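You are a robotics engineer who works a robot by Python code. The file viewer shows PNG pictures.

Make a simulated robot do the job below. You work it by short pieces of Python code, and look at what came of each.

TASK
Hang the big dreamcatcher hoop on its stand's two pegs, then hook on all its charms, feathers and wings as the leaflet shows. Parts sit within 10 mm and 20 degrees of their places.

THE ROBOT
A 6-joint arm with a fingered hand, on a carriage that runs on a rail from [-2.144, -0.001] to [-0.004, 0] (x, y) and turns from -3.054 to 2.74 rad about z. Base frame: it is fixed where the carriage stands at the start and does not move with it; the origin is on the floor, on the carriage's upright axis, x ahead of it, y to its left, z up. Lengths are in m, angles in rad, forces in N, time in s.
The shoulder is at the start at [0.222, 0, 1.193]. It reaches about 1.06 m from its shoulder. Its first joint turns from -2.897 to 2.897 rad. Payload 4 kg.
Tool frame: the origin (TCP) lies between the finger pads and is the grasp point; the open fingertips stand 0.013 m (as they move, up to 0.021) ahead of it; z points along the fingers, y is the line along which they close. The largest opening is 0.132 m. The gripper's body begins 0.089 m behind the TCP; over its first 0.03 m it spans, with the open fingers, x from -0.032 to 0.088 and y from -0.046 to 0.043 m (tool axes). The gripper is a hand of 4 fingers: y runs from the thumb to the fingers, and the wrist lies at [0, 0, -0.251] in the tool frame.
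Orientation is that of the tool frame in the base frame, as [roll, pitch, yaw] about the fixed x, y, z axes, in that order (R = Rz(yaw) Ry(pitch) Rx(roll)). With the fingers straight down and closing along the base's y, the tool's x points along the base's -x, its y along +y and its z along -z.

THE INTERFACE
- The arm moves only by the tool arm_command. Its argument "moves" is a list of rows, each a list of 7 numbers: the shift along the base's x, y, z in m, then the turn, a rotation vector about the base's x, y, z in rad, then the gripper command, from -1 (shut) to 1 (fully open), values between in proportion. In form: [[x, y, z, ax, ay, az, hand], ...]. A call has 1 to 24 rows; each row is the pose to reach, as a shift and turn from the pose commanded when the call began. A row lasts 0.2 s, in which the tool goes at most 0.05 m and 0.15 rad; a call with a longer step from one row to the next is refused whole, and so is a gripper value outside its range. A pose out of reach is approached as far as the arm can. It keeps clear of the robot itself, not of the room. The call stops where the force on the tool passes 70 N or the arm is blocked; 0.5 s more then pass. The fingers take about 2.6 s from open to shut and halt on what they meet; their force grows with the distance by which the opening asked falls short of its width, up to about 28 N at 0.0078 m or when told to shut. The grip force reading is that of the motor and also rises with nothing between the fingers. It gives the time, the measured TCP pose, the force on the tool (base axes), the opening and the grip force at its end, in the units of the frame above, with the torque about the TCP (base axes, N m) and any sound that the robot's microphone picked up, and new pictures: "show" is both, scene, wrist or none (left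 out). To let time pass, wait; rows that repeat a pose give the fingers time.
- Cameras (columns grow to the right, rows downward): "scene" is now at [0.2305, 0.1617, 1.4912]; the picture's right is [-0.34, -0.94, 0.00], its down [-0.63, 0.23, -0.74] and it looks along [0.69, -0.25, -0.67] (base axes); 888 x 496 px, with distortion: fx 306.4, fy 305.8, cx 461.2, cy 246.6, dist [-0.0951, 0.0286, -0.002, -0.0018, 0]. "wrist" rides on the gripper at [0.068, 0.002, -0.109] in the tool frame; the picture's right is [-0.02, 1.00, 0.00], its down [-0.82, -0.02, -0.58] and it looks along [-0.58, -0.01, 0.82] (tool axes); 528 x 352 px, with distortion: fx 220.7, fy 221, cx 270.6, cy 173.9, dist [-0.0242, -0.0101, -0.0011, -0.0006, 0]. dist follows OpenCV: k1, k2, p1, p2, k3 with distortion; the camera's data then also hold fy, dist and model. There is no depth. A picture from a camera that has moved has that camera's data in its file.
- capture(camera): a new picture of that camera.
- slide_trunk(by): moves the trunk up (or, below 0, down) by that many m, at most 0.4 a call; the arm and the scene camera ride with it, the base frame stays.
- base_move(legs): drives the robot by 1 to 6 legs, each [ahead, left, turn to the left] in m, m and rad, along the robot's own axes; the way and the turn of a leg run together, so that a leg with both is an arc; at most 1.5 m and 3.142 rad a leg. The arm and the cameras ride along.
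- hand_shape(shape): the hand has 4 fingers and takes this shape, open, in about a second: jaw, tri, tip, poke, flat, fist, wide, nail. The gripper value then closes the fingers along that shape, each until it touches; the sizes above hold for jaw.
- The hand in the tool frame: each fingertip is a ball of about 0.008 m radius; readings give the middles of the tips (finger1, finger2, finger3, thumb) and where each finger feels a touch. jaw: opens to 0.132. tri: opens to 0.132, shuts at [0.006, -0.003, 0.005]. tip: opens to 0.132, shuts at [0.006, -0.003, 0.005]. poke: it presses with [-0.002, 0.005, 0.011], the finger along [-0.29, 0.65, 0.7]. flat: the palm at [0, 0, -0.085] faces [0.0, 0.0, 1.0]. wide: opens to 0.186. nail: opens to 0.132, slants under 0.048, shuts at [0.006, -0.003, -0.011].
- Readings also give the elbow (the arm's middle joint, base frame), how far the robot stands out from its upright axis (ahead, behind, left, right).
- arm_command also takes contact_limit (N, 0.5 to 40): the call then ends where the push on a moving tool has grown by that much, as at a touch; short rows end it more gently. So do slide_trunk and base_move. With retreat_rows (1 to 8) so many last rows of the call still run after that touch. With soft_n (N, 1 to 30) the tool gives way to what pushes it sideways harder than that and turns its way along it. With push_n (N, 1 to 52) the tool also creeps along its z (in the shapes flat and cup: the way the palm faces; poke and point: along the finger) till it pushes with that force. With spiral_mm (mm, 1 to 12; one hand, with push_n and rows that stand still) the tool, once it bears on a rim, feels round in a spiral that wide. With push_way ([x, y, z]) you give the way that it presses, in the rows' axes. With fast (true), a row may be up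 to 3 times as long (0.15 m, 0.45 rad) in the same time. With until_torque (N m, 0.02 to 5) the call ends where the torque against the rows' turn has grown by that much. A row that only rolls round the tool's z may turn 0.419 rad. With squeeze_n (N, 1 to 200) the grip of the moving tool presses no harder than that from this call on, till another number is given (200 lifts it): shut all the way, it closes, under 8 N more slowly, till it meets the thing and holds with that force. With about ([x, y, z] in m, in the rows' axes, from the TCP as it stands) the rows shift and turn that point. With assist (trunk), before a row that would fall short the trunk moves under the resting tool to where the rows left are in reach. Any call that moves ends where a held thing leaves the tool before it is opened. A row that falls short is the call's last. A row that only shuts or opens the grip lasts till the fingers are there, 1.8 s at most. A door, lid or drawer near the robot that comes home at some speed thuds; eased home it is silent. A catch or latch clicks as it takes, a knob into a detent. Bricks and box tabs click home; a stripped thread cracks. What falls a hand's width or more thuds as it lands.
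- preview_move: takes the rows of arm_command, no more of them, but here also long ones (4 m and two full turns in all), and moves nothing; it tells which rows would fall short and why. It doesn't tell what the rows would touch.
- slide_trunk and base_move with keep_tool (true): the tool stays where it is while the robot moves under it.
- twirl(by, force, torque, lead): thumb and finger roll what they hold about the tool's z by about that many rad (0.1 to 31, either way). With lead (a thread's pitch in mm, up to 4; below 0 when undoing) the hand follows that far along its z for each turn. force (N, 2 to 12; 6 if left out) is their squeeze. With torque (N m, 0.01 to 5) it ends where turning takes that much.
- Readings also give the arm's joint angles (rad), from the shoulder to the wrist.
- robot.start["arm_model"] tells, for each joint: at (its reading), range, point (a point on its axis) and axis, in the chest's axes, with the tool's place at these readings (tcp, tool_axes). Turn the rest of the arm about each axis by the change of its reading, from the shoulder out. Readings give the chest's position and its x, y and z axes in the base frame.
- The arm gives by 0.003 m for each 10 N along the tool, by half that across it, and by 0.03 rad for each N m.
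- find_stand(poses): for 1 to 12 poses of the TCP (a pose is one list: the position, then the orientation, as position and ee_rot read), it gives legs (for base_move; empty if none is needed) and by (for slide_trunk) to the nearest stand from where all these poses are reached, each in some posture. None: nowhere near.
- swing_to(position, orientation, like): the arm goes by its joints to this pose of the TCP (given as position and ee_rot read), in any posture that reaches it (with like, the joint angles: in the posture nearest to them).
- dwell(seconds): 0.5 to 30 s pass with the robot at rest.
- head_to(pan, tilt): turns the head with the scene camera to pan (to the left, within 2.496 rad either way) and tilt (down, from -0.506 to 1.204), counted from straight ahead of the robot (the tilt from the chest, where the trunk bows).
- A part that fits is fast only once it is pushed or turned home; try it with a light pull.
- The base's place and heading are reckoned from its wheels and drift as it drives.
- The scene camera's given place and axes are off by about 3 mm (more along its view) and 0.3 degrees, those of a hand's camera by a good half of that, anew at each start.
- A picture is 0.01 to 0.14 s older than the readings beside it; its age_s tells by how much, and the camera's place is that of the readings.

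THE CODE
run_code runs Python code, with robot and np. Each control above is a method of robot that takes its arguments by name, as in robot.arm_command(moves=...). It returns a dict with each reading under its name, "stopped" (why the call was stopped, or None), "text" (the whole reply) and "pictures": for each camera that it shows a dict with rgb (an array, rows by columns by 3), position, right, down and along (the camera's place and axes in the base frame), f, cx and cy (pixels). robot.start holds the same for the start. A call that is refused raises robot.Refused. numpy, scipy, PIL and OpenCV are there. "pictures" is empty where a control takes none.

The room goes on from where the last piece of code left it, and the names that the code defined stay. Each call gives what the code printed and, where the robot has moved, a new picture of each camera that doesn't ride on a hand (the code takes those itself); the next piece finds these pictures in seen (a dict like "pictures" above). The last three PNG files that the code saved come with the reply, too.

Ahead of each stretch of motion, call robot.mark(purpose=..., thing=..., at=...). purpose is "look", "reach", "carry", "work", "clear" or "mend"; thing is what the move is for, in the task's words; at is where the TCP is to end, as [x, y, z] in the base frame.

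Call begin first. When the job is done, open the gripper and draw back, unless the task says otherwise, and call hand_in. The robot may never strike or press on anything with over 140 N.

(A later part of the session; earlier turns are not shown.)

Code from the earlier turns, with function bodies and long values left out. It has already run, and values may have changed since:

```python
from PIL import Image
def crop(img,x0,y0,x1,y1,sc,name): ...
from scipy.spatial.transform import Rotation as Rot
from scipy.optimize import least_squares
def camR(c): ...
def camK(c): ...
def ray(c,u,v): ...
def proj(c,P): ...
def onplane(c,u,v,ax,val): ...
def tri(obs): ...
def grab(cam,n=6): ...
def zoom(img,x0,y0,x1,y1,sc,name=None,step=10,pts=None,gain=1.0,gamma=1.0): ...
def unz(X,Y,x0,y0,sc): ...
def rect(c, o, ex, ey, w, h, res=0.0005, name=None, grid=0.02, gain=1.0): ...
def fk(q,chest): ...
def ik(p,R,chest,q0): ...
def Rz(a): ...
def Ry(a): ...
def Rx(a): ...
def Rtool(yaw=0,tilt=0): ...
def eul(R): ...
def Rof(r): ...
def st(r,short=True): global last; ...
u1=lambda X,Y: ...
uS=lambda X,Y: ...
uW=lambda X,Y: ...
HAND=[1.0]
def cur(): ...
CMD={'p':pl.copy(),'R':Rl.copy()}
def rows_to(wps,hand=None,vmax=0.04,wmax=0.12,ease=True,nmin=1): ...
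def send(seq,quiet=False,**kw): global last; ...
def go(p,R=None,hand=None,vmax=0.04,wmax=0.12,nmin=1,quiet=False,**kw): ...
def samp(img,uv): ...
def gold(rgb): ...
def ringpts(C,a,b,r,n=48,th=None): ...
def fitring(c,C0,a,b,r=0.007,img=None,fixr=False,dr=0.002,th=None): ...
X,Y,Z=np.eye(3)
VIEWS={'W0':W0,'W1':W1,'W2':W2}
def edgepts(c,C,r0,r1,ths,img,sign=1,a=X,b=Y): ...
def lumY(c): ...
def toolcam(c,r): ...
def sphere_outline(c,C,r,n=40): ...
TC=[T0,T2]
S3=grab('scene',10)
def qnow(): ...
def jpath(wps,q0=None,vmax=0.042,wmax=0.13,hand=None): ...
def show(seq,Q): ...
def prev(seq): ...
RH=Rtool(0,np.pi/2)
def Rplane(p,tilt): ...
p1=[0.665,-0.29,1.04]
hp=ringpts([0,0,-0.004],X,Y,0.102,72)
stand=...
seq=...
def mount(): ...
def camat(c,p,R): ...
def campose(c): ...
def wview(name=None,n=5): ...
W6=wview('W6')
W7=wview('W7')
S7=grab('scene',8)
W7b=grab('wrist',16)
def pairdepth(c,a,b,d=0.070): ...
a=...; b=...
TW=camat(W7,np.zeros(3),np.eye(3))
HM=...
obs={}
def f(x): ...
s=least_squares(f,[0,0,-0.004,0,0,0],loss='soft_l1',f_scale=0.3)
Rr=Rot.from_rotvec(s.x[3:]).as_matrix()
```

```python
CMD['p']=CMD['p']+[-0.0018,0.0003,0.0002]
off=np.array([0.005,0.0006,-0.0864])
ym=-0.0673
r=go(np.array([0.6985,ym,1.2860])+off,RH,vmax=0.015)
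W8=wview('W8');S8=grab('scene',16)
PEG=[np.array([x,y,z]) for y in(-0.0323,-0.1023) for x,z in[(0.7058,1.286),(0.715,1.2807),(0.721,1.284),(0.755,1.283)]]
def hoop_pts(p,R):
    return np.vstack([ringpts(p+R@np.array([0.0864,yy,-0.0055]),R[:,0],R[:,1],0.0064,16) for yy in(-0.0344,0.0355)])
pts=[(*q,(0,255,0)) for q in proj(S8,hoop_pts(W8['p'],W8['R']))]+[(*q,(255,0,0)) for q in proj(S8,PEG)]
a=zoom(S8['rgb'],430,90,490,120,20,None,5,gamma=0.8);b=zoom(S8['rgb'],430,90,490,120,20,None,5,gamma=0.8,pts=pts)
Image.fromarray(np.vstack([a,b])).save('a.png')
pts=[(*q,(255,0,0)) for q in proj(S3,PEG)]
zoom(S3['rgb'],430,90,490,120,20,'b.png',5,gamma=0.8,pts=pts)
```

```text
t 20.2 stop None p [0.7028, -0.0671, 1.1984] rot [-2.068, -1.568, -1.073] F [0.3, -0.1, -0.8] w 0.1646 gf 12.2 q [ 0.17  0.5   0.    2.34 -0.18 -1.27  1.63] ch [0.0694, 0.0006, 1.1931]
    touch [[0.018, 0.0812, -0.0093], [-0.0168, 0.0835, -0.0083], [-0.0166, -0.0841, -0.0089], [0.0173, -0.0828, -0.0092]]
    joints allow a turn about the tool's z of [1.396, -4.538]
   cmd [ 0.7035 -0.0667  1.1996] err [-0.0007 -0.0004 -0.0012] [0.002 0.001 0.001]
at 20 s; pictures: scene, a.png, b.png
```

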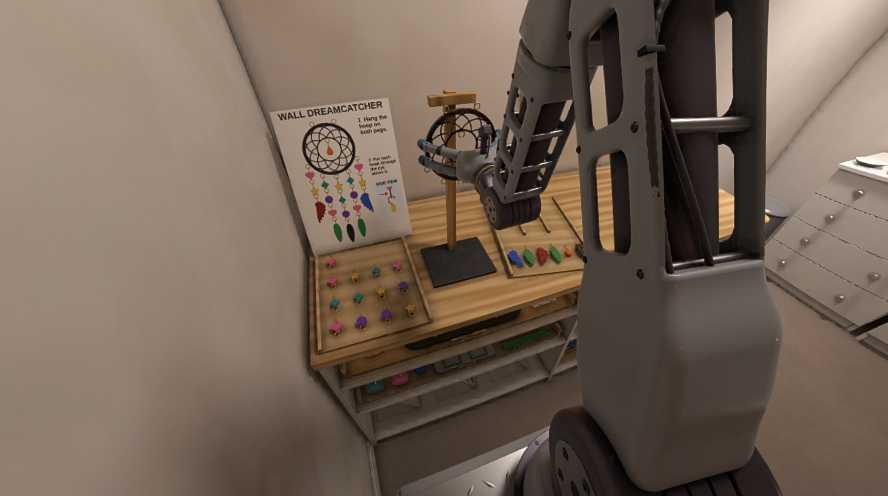

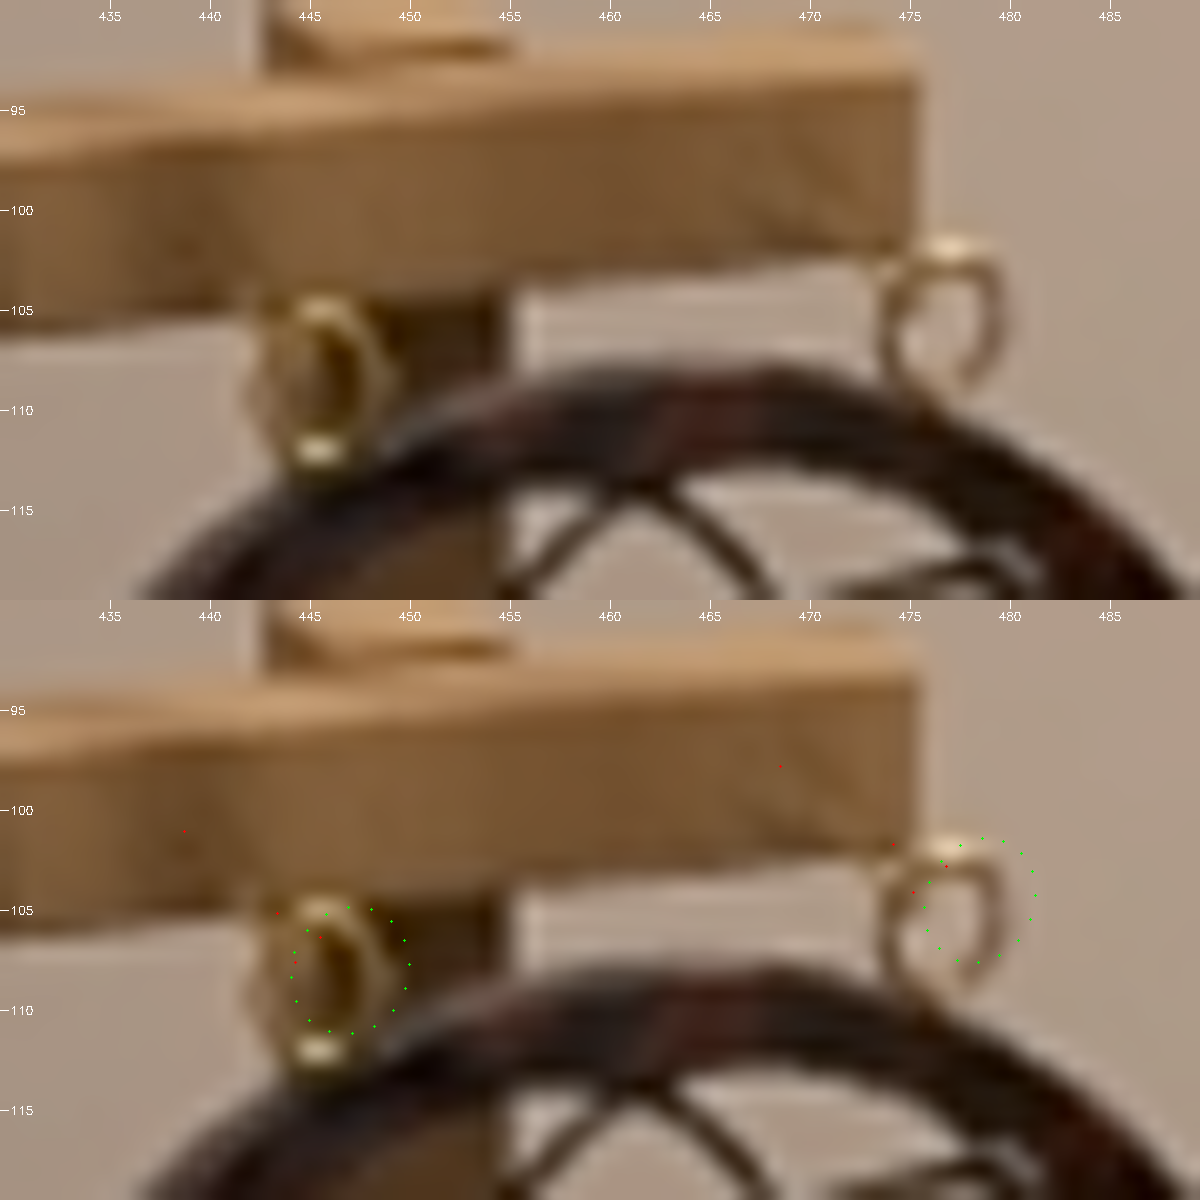

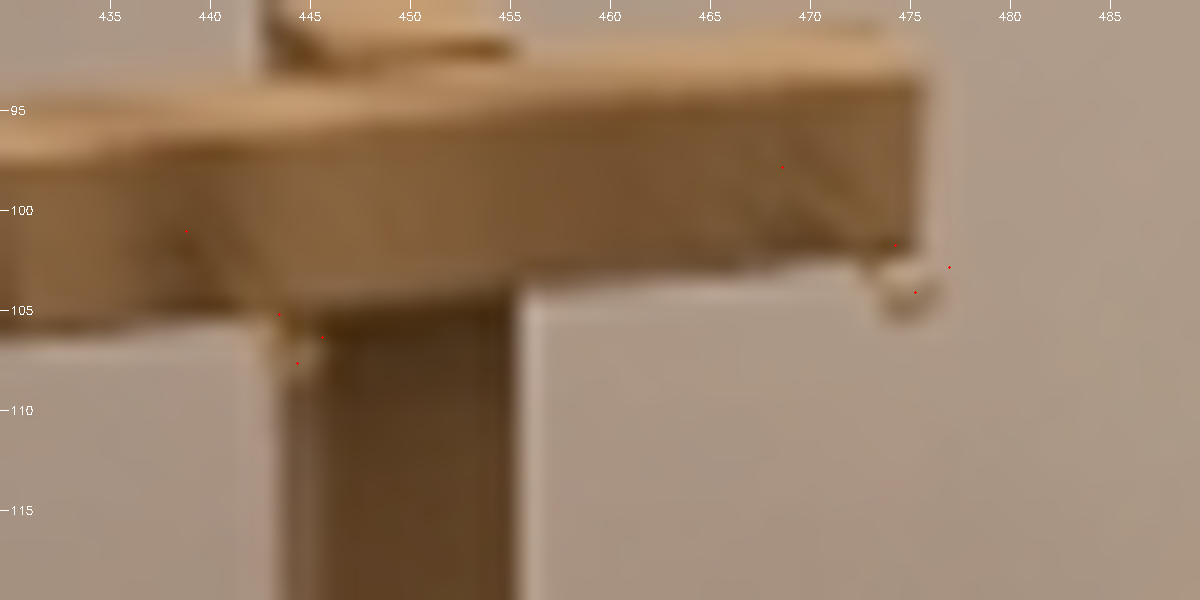

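```python
cs={'BR':onplane(W7,339.7,46,0,0.757),'BL':onplane(W7,203,49.3,0,0.757),'TR':onplane(W7,342.3,17,0,0.757),'TL':onplane(W7,199,21.5,0,0.757)}
for k,v in cs.items(): print(k,v,proj(S8,v))
pts=[(*q,(255,0,0)) for q in proj(S8,list(cs.values()))]
a=zoom(S8['rgb'],424,88,494,118,18,None,5,gamma=0.8,pts=pts)
pts+=[(*q,(0,255,0)) for q in proj(S7,hoop_pts(W7['p'],W7['R']))]
b=zoom(S7['rgb'],424,88,494,118,18,None,5,gamma=0.8,pts=pts)
Image.fromarray(np.vstack([a,b])).save('a.png')
print(W8['p_cam'],W8['p_read'],W8['p_cmd'])
print(S7['position'],S7['along'],S8['position'],S8['along'],S3['position'],S3['along'])
```

```text
BR [ 0.757  -0.1224  1.2734] [[476.3447 101.0694]]
BL [ 0.757  -0.0131  1.2739] [[430.3089 105.9815]]
TR [ 0.757  -0.1217  1.2927] [[476.2892  92.308 ]]
TL [ 0.757  -0.0137  1.2927] [[430.0186  97.1204]]
[ 0.703  -0.067   1.1985] [ 0.7028 -0.0671  1.1984] [ 0.7035 -0.0667  1.1996]
[0.0783 0.1616 1.4912] [ 0.6944 -0.2523 -0.674 ] [0.0782 0.1615 1.4912] [ 0.6944 -0.2523 -0.6739] [0.0789 0.1615 1.4911] [ 0.6944 -0.2523 -0.674 ]
at 20 s; pictures: a.png
```

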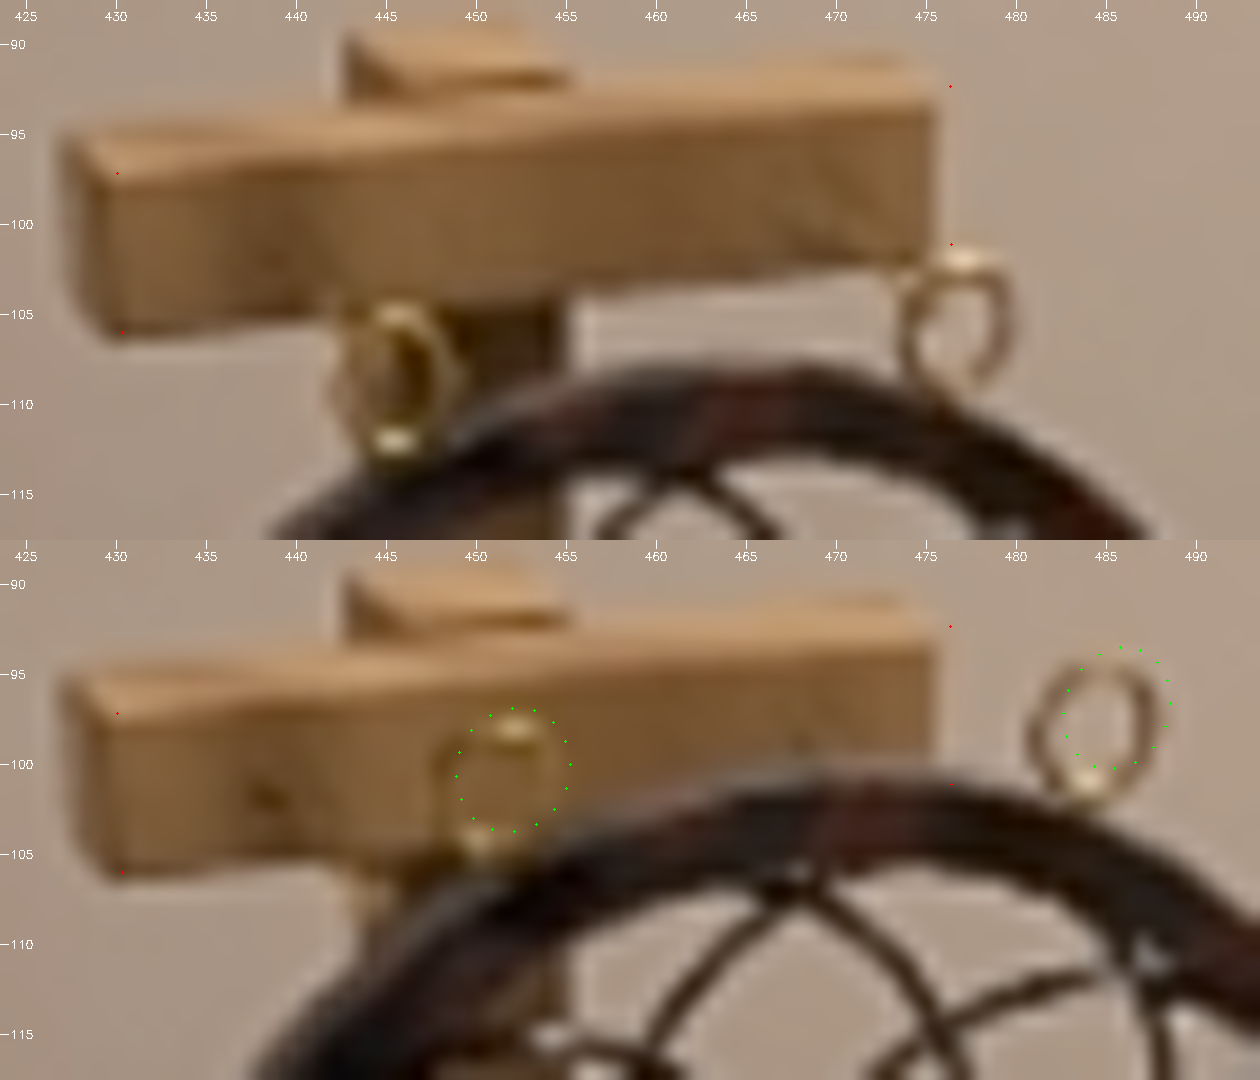

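```python
CMD['p']=CMD['p']+[-0.0004,-0.0002,-0.0007]
ym=-0.0682
seq=[(np.array([x,ym,z])+off,RH,-1.0) for x,z in[(0.702,1.2857),(0.706,1.2855),(0.710,1.2835),(0.7135,1.2812),(0.715,1.2795),(0.715,1.2795),(0.715,1.2795)]]
r=send(seq,contact_limit=2.5)
W9=wview('W9');S9=grab('scene',16)
zoom(S9['rgb'],424,88,494,118,18,'a.png',5,gamma=0.8)
print(W9['p'],r['moment'])
```

```text
t 21.8 stop None p [0.7206, -0.0668, 1.1932] rot [-1.935, -1.566, -1.203] F [-0.7, 0.1, -0.5] w 0.1646 gf 12.2 q [ 0.16  0.53  0.    2.29 -0.18 -1.25  1.63] ch [0.0694, 0.0006, 1.1931]
    mean force [-0.01, -0.4, -0.46]
    touch [[0.0175, 0.0826, -0.0092], [-0.0175, 0.0821, -0.008], [-0.0172, -0.0848, -0.0089], [0.017, -0.0836, -0.0097]]
    joints allow a turn about the tool's z of [1.396, -4.538]
   cmd [ 0.72   -0.0676  1.1931] err [0.0006 0.0008 0.0001] [0.004 0.002 0.004]
[ 0.7216 -0.0671  1.1928] [0.02, 0.0, -0.02]
at 22 s; pictures: scene, a.png
```

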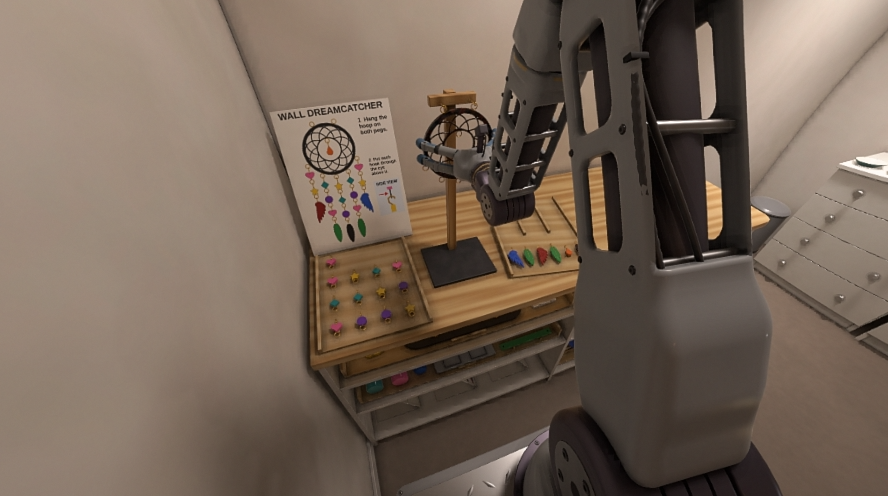

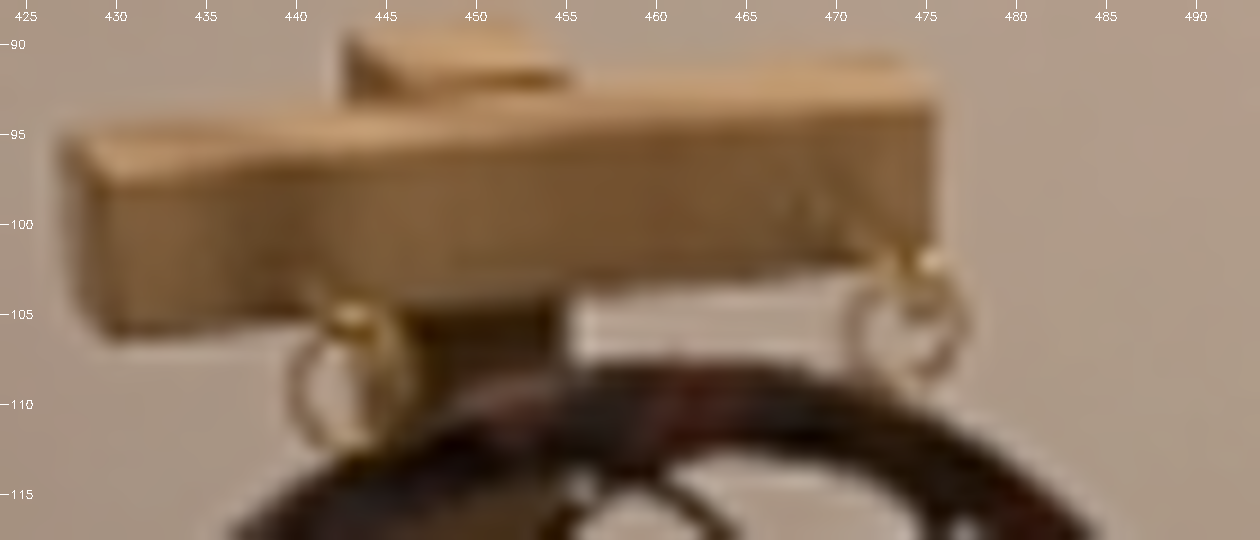

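```python
p0=CMD['p'].copy()
seq=[(p0+[-0.0008,-0.0003,-dz],RH,-1.0) for dz in(0.001,0.002,0.003,0.0037,0.0037,0.0037,0.0037)]
r=send(seq,contact_limit=2.0)
print(r['moment'])
W10=wview('W10');S10=grab('scene',16)
zoom(S10['rgb'],424,88,494,118,18,'a.png',5,gamma=0.8);print(W10['p'])
```

```text
STOPPED stopped in row 4: the force on the tool changed by as much as was asked; the commanded pose now lies on the row's line, as far along as the tool got
t 23.2 stop stopped in row 4: the force on the tool changed by as much as was asked; the commanded pose now lies on the row's line, as far along as the tool got p [0.7199, -0.0682, 1.1911] rot [-1.921, -1.57, -1.222] F [-0.2, 0.6, 0.4] w 0.1649 gf 11.5 q [ 0.17  0.54  0.    2.29 -0.18 -1.26  1.62] ch [0.0694, 0.0006, 1.1931]
    touch [[0.0168, 0.0819, -0.01], [-0.0174, 0.0827, -0.0077], [-0.0164, -0.0834, -0.009], [0.0168, -0.0827, -0.0094]]
    joints allow a turn about the tool's z of [1.396, -4.538]
    stopped in row 4 the force on the tool changed by as much as was asked; the commanded pose now lies on the row's line, as far along as the tool got
   cmd [ 0.7199 -0.0682  1.1911] err [0. 0. 0.] [0. 0. 0.]
[-0.03, -0.03, -0.04]
[ 0.7201 -0.0679  1.1914]
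at 23 s; pictures: scene, a.png
```

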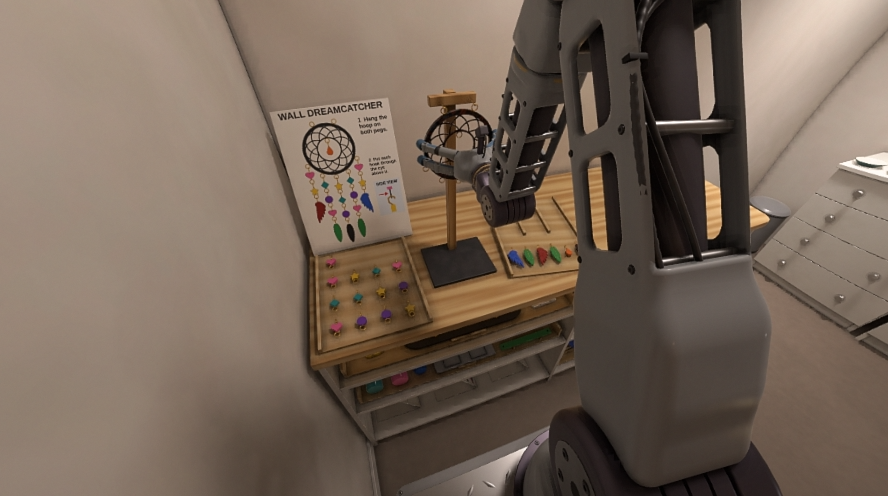

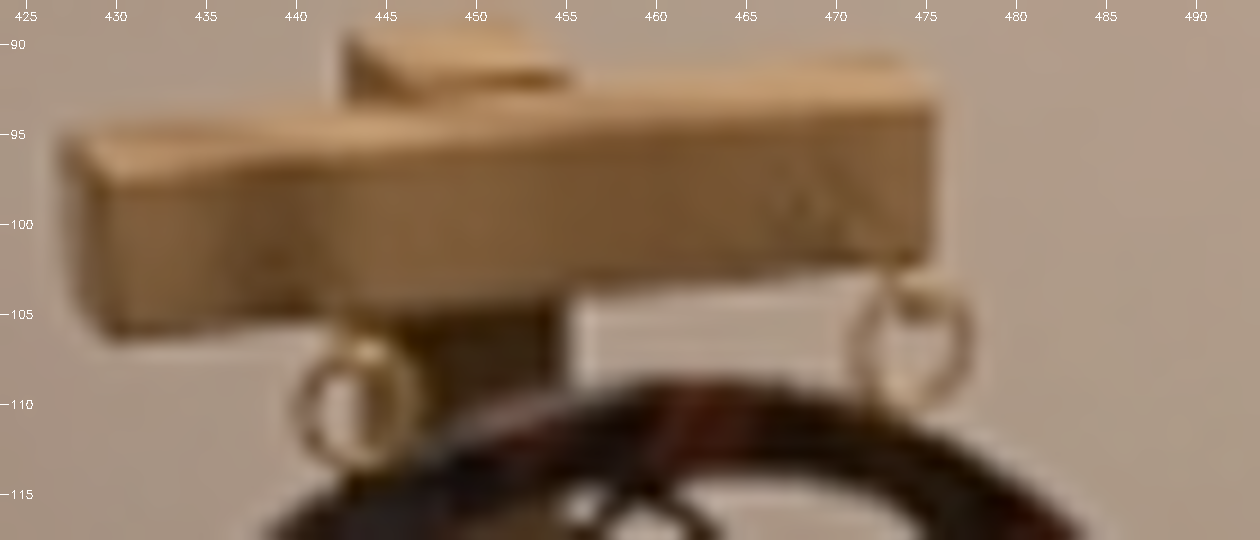

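```python
robot.mark(purpose='clear',thing='big dreamcatcher hoop',at=[0.655,-0.068,1.17])
CMD['R']=RH.copy()
p0=CMD['p'].copy()
r=send([(p0,RH,1.0)])
W11=wview('W11')
r=send([(p0+[-dx,0,-dz],RH,1.0) for dx,dz in[(0.006,0),(0.018,0),(0.035,0.004),(0.053,0.012),(0.065,0.02)]])
W12=wview('W12');S12=grab('scene',12)
zoom(W12['rgb'],0,0,528,352,2.4,'a.png',50,gamma=0.8)
zoom(S12['rgb'],410,85,520,200,9,'b.png',10,gamma=0.8)
```

```text
t 24.5 stop None p [0.7201, -0.0682, 1.1911] rot [-2.054, -1.568, -1.087] F [1.0, -0.3, 0.2] w 0.1854 gf 0.1 q [ 0.17  0.54  0.    2.29 -0.18 -1.26  1.63] ch [0.0694, 0.0006, 1.1931]
    mean force [-0.04, 0.13, 0.11]
    joints allow a turn about the tool's z of [1.396, -4.538]
   cmd [ 0.7199 -0.0682  1.1911] err [0.0002 0.     0.    ] [0.002 0.001 0.001]
t 26.0 stop None p [0.6551, -0.0679, 1.1696] rot [-2.305, -1.566, -0.838] F [0.2, -0.5, 0.1] w 0.1855 gf 0.0 q [ 0.2   0.53  0.    2.47 -0.2  -1.44  1.6 ] ch [0.0694, 0.0006, 1.1931]
    joints allow a turn about the tool's z of [1.396, -4.538]
   cmd [ 0.6549 -0.0682  1.1711] err [ 0.0002  0.0003 -0.0015] [ 0.004  0.003 -0.001]
at 26 s; pictures: scene, a.png, b.png
```

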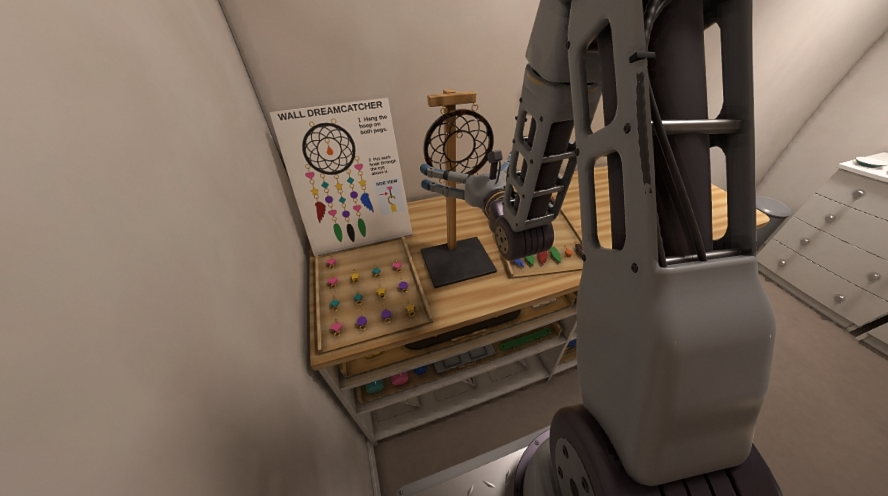

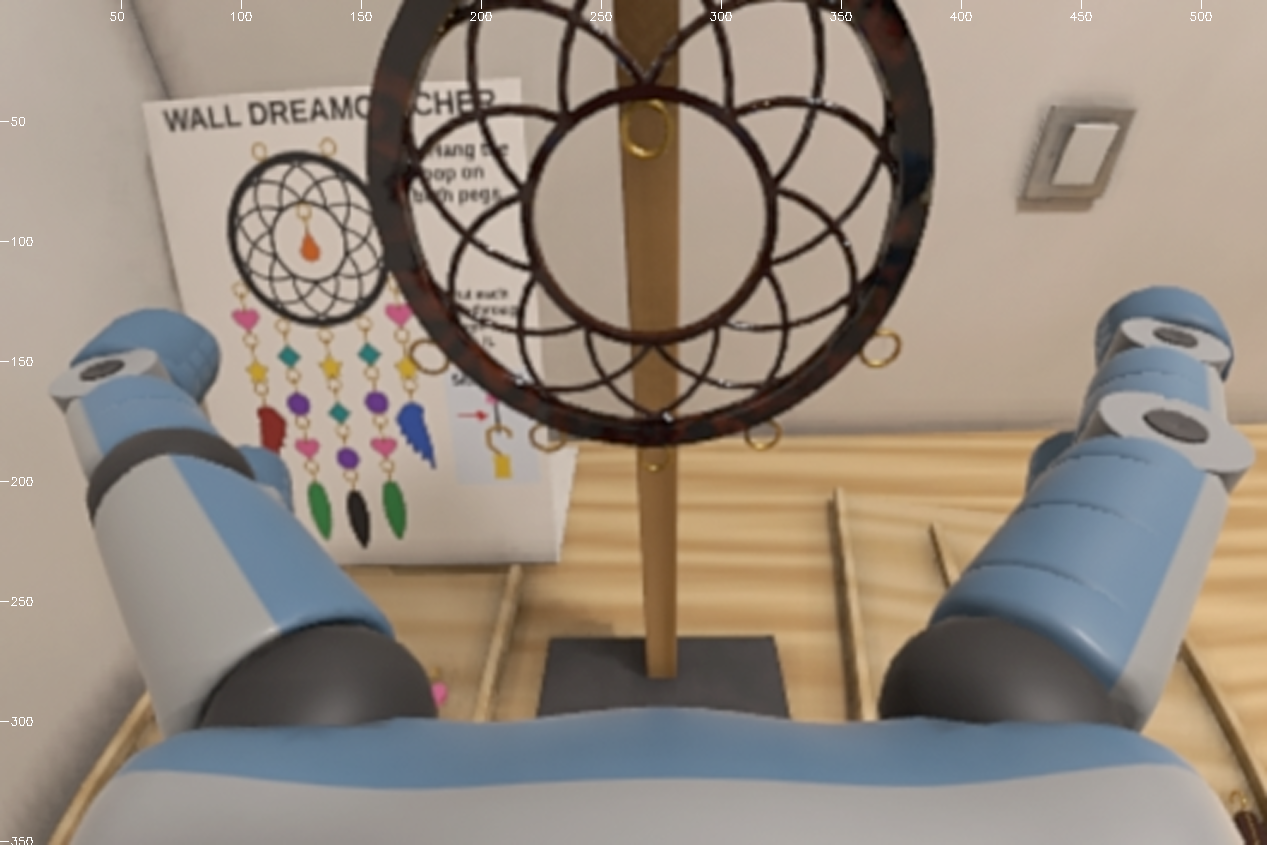

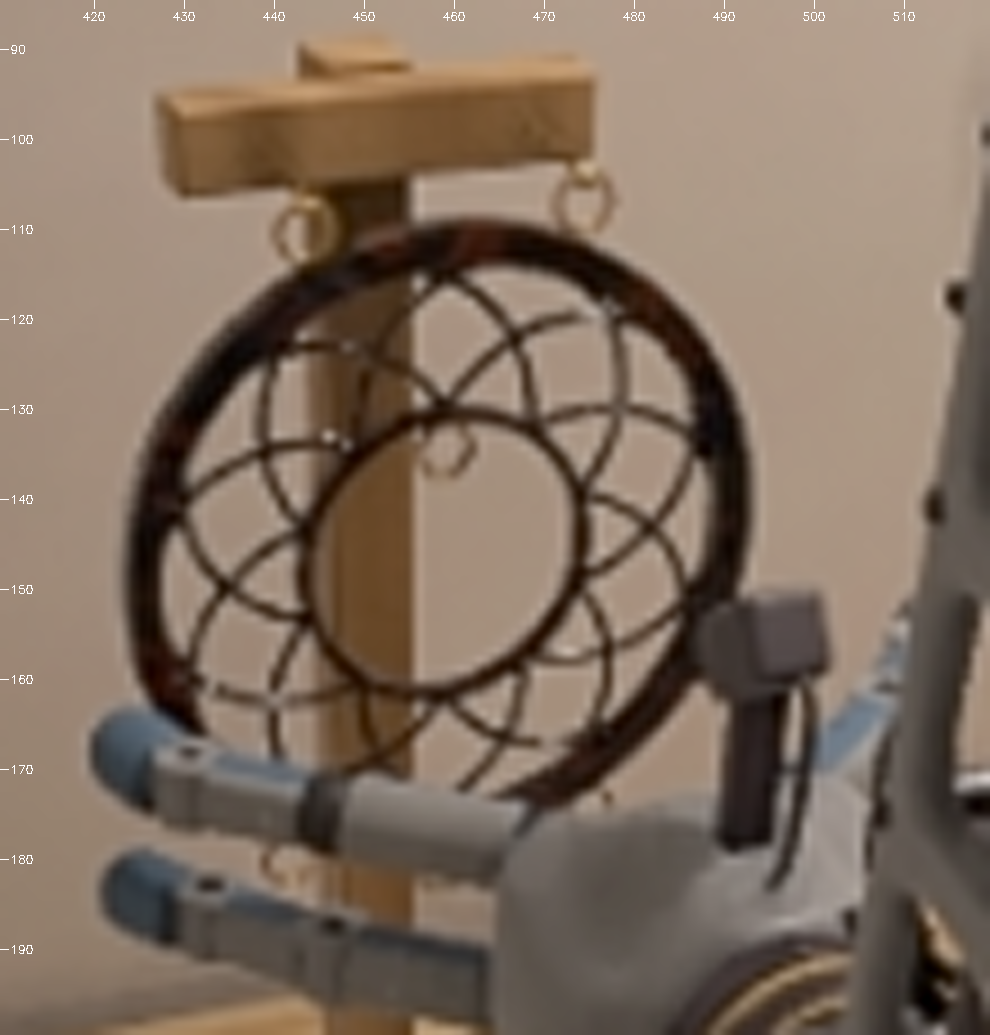

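```python
rect(W12,[0.93,0.40,1.27],[0,-1,0],[0,0,-1],0.40,0.50,0.0004,'a.png',None,1.1)
robot.mark(purpose='reach',thing='pink heart charm',at=[0.595,0.32,0.82])
r=st(robot.hand_shape(shape='tip'));print(r['fingertips']);HAND[0]=1.0
W13=wview('W13')
zoom(W13['rgb'],0,0,528,352,2.4,'b.png',50,gamma=0.8)
S13=grab('scene',8);zoom(S13['rgb'],410,130,530,230,9,'c.png',10,gamma=0.8)
```

```text
t 26.9 stop None p [0.6553, -0.0674, 1.1706] rot [-2.084, -1.567, -1.056] F [0.7, -0.1, -0.1] w 0.1318 gf 0.1 q [ 0.2   0.53  0.    2.47 -0.2  -1.44  1.6 ] ch [0.0694, 0.0006, 1.1931]
[[0.0176, 0.075, 0.0053], [-0.0177, 0.0753, 0.0054], [-0.018, -0.0752, 0.005], [0.0192, -0.0751, 0.0055]]
at 27 s; pictures: scene, a.png, b.png, c.png
```

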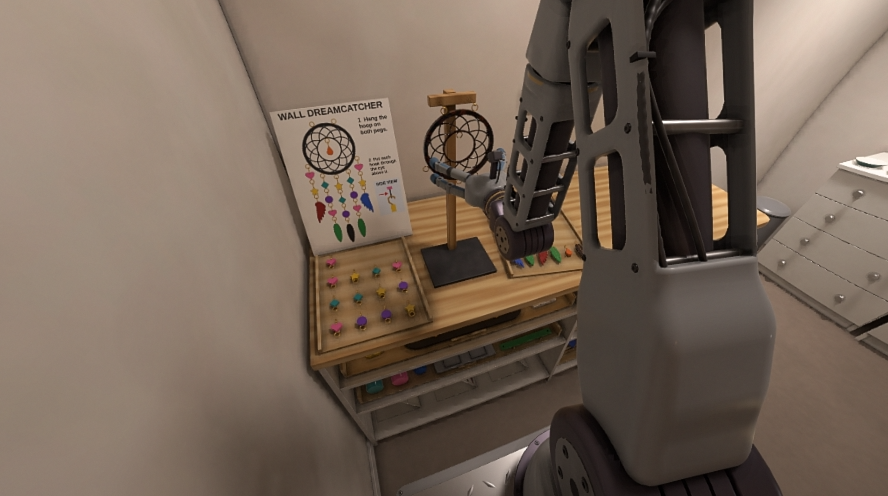

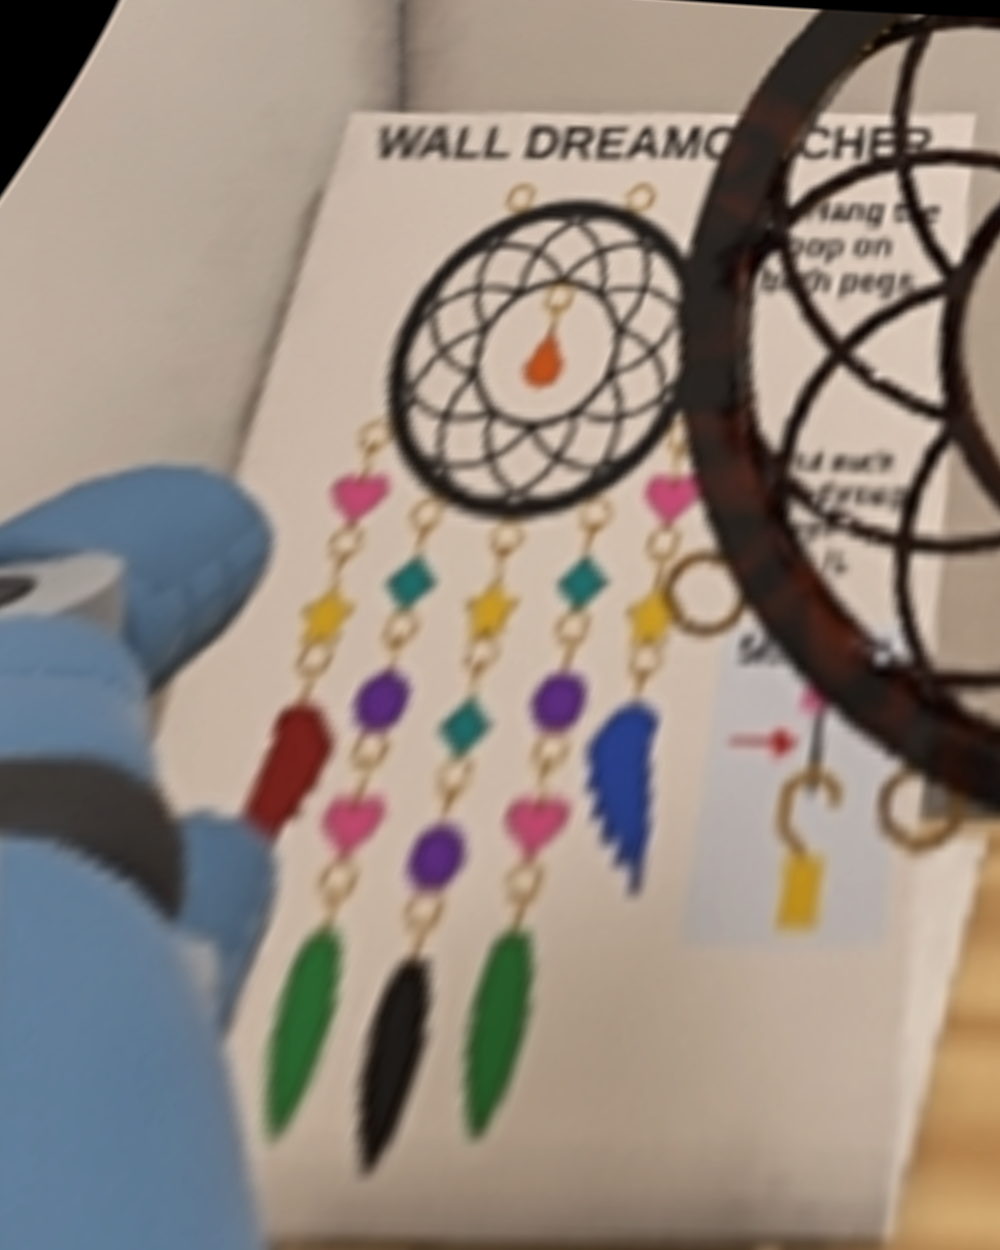

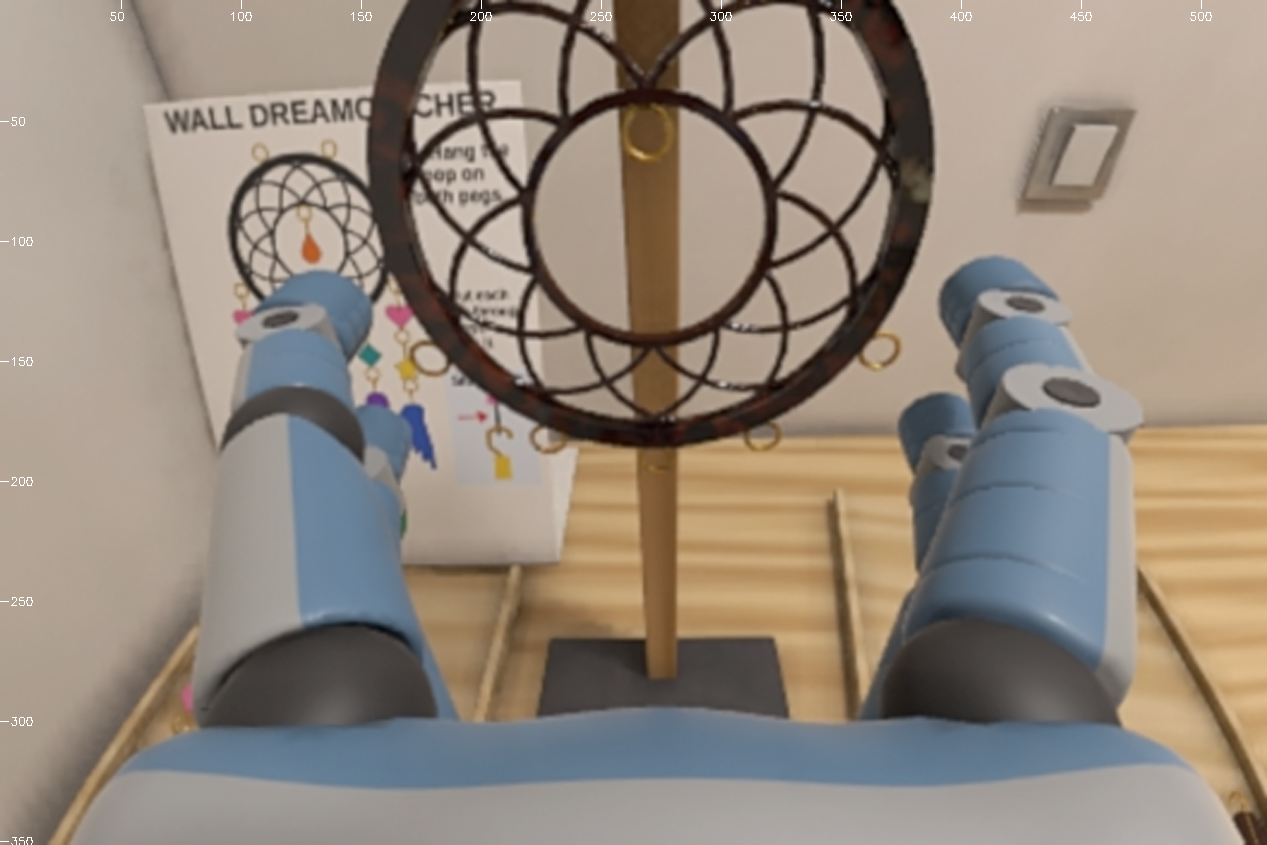

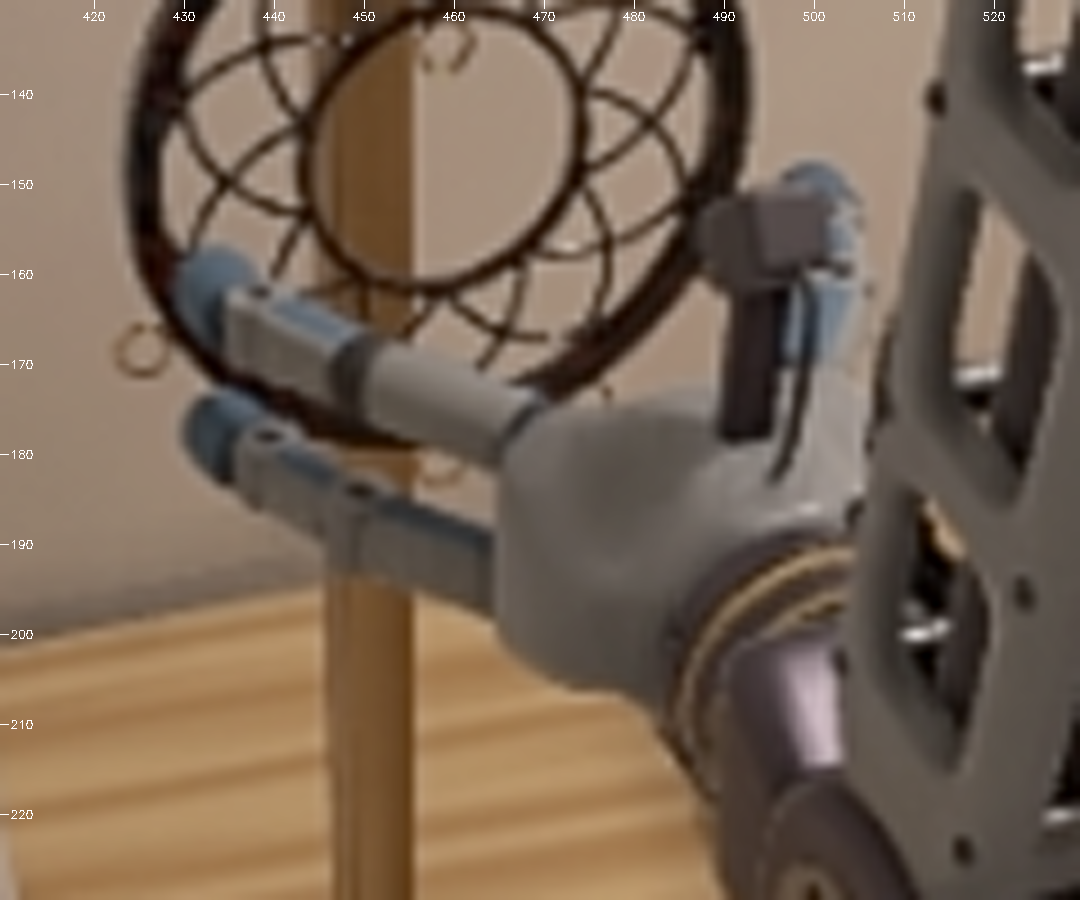

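```python
CH=np.array([0.0694,0.0006,1.1931])
def handpts(w=0.05):
    h=w/2+0.008;P=[]
    for sx in(-1,1):
        for sy in(-1,1):
            P+=[[0.018*sx,h*sy,0.005,0.009],[0.018*sx,(h+0.008)*sy,-0.018,0.011],[0.018*sx,max(h+0.008,0.04)*sy,-0.05,0.013],[0.018*sx,0.032*sy,-0.095,0.018]]
    P+=[[0.07,0,-0.115,0.025],[0.05,0,-0.14,0.02],[0,0,-0.13,0.05],[0,0,-0.19,0.055],[0,0,-0.251,0.065]]
    return np.array(P)
def boxd(P,lo,hi): return np.linalg.norm(np.maximum(np.maximum(np.array(lo)-P,P-np.array(hi)),0),axis=1)
OBS={'dream':([0.707,-0.172,0.80],[0.723,0.035,1.29]),'stand':([0.70,-0.125,1.27],[0.80,-0.012,1.30]),'post':([0.77,-0.08,0.8],[0.80,-0.055,1.3]),'wall':([-1,0.398,0],[2,1,3]),'table':([0.505,-1.4,0],[1.1,0.4,0.83]),'leaflet':([0.895,0.04,0.8],[1.1,0.39,1.25])}
def clear(seq,Q,w=0.05,extra=None):
    out={k:[] for k in OBS};HP=handpts(w)
    if extra is not None: HP=np.vstack([HP,extra])
    for (p,R,h),q in zip(seq,Q):
        P=HP[:,:3]@R.T+p;rad=HP[:,3]
        pts=fk(q,CH)[2];A=np.linspace(pts[3],pts[5],8);P=np.vstack([P,A]);rad=np.r_[rad,np.full(8,0.065)]
        for k,(lo,hi) in OBS.items(): out[k].append((boxd(P,lo,hi)-rad).min())
    return {k:np.array(v) for k,v in out.items()}
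def pclear(seq,Q,w=0.05,extra=None):
    c=clear(seq,Q,w,extra)
    for k,v in c.items():
        if v.min()<0.05: print('  ',k,(v*1000).round().astype(int).tolist())
def hv(w): return 2*w/0.132-1
PIN=np.array([0.018,0,0.005])
pm=[0.615,0.12,1.02]
tgt=np.array([0.592,0.319,0.875])-Rtool(0,0)@PIN
seq,Q=jpath([(pm,Rplane(pm,0.85),[-0.2,0.6,0,2.2,0,-0.4,1.57],hv(0.07)),(tgt,Rtool(0,0),[-0.5,0.9,0,1.7,0,0.5,2.1],hv(0.05))]);show(seq,Q);pclear(seq,Q,0.1);print(prev(seq))
```

```text
[ 0.657 -0.055  1.161] z [ 1.    0.01 -0.04] y [ 0.01 -1.    0.  ] 0.94 [ 0.17  0.53  2.47 -0.19 -1.39  1.59]
[ 0.659 -0.027  1.138] z [ 0.99  0.03 -0.14] y [ 0.03 -1.    0.01] 0.8 [ 0.1   0.52  2.47 -0.14 -1.28  1.58]
[0.658 0.005 1.112] z [ 0.96  0.06 -0.26] y [ 0.06 -1.    0.01] 0.64 [ 0.03  0.52  2.46 -0.09 -1.15  1.58]
[0.653 0.036 1.086] z [ 0.93  0.08 -0.37] y [ 0.09 -1.    0.01] 0.49 [-0.04  0.52  2.45 -0.05 -1.01  1.57]
[0.643 0.067 1.061] z [ 0.87  0.11 -0.48] y [ 0.13 -0.99  0.  ] 0.33 [-0.11  0.52  2.43 -0.02 -0.87  1.57]
[0.63  0.096 1.038] z [ 0.8   0.14 -0.58] y [ 0.17 -0.99  0.  ] 0.19 [-0.17  0.52  2.41 -0.01 -0.74  1.57]
[0.613 0.123 1.018] z [ 0.72  0.16 -0.67] y [ 0.22 -0.98 -0.  ] 0.06 [-0.22  0.52  2.39 -0.   -0.6   1.57]
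[0.598 0.15  0.997] z [ 0.63  0.18 -0.75] y [ 0.26 -0.97 -0.01] 0.01 [-0.28  0.53  2.35 -0.   -0.45  1.59]
[0.588 0.178 0.976] z [ 0.53  0.18 -0.83] y [ 0.27 -0.96 -0.04] -0.03 [-0.33  0.56  2.28 -0.   -0.3   1.63]
[0.583 0.208 0.955] z [ 0.42  0.17 -0.89] y [ 0.26 -0.96 -0.06] -0.07 [-0.38  0.61  2.19 -0.   -0.13  1.7 ]
[0.581 0.236 0.934] z [ 0.32  0.15 -0.94] y [ 0.22 -0.97 -0.08] -0.11 [-0.43  0.67  2.08 -0.    0.04  1.79]
[0.58  0.264 0.915] z [ 0.21  0.11 -0.97] y [ 0.16 -0.98 -0.08] -0.15 [-0.48  0.74  1.96 -0.    0.2   1.89]
[0.578 0.29  0.899] z [ 0.12  0.07 -0.99] y [ 0.1  -0.99 -0.06] -0.19 [-0.52  0.81  1.83 -0.    0.37  2.  ]
[0.576 0.31  0.885] z [ 0.04  0.02 -1.  ] y [ 0.03 -1.   -0.02] -0.23 [-0.55  0.87  1.71 -0.    0.51  2.09]
[0.574 0.319 0.88 ] z [ 0.  0. -1.] y [ 0. -1.  0.] -0.24 [-0.56  0.9   1.66 -0.    0.58  2.13]
   dream [35, 29, 27, 29, 35, 45, 66, 91, 114, 136, 160, 182, 205, 225, 233]
   wall [375, 347, 317, 286, 256, 227, 200, 173, 145, 115, 86, 58, 31, 9, 0]
   table [287, 277, 254, 228, 204, 181, 162, 142, 121, 99, 80, 63, 49, 39, 36]
every row is in reach
fingertips at the last pose, as now bent (base frame): [[0.593, 0.244, 0.876], [0.557, 0.244, 0.875], [0.557, 0.394, 0.875], [0.594, 0.393, 0.876]]
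at 27 s; pictures: scene
```

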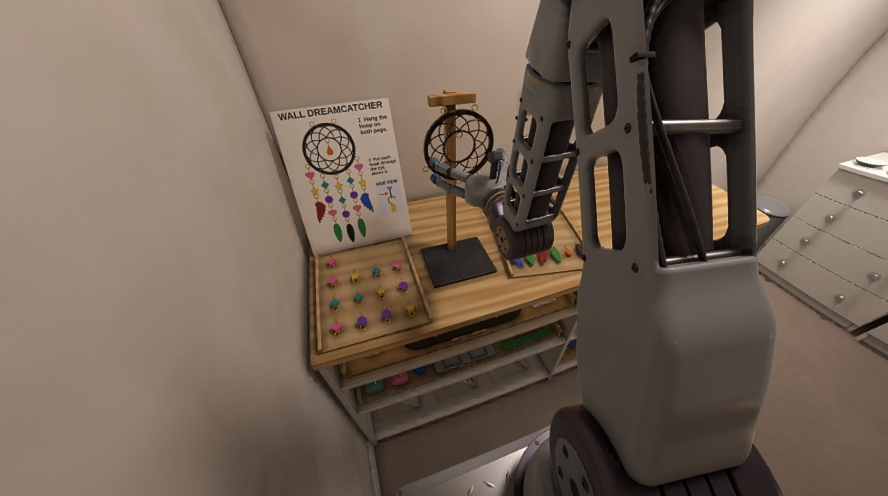

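```python
pm=[0.655,0.085,1.05]
tgt=np.array([0.762,0.122,0.878])-Rtool(0,0)@PIN
seq,Q=jpath([(pm,Rplane(pm,1.0),[-0.2,0.6,0,2.2,0,-0.4,1.57],hv(0.06)),(tgt,Rtool(0,0),[-0.2,1.2,0,1.2,0,0.7,1.8],hv(0.046))]);pclear(seq,Q,0.06)
c=clear(seq,Q,0.06)
if c['dream'].min()>0.018:
    robot.mark(purpose='reach',thing='pink heart charm',at=[0.744,0.122,0.82])
    r=send(seq);print(r['fingertips'])
    W14=wview('W14',8);S14=grab('scene',8)
    zoom(W14['rgb'],0,0,528,352,2.4,'a.png',50,gamma=0.8)
    zoom(S14['rgb'],310,170,470,350,6,'b.png',10,gamma=0.8)
```

```text
dream [35, 29, 24, 21, 22, 27, 29, 26, 21, 16, 16, 21, 14, 14, 15]
   table [286, 278, 261, 238, 213, 191, 169, 146, 124, 103, 84, 67, 53, 43, 39]
at 27 s; pictures: none, as the robot has not moved
```

```python
robot.mark(purpose='reach',thing='pink heart charm',at=[0.744,0.122,0.82])
r=send(seq);print(r['fingertips'])
W14=wview('W14',8);S14=grab('scene',8)
zoom(W14['rgb'],0,0,528,352,2.4,'a.png',50,gamma=0.8)
zoom(S14['rgb'],310,130,490,350,5,'b.png',10,gamma=0.8)
```

```text
t 30.4 stop None p [0.7433, 0.1197, 0.885] rot [3.14, 0.001, -0.002] F [-1.0, 0.8, 0.4] w 0.0461 gf 0.0 q [-0.18  1.05  0.    1.29 -0.    0.8   1.75] ch [0.0694, 0.0006, 1.1932]
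    joints allow a turn about the tool's z of [1.222, -4.712]
   cmd [0.744 0.122 0.883] err [-0.0007 -0.0023  0.002 ] [-0.002  0.001 -0.002]
[[0.018, 0.0309, 0.0051], [-0.0173, 0.0305, 0.005], [-0.0182, -0.0312, 0.0054], [0.0195, -0.031, 0.0054]]
at 30 s; pictures: scene, a.png, b.png
```

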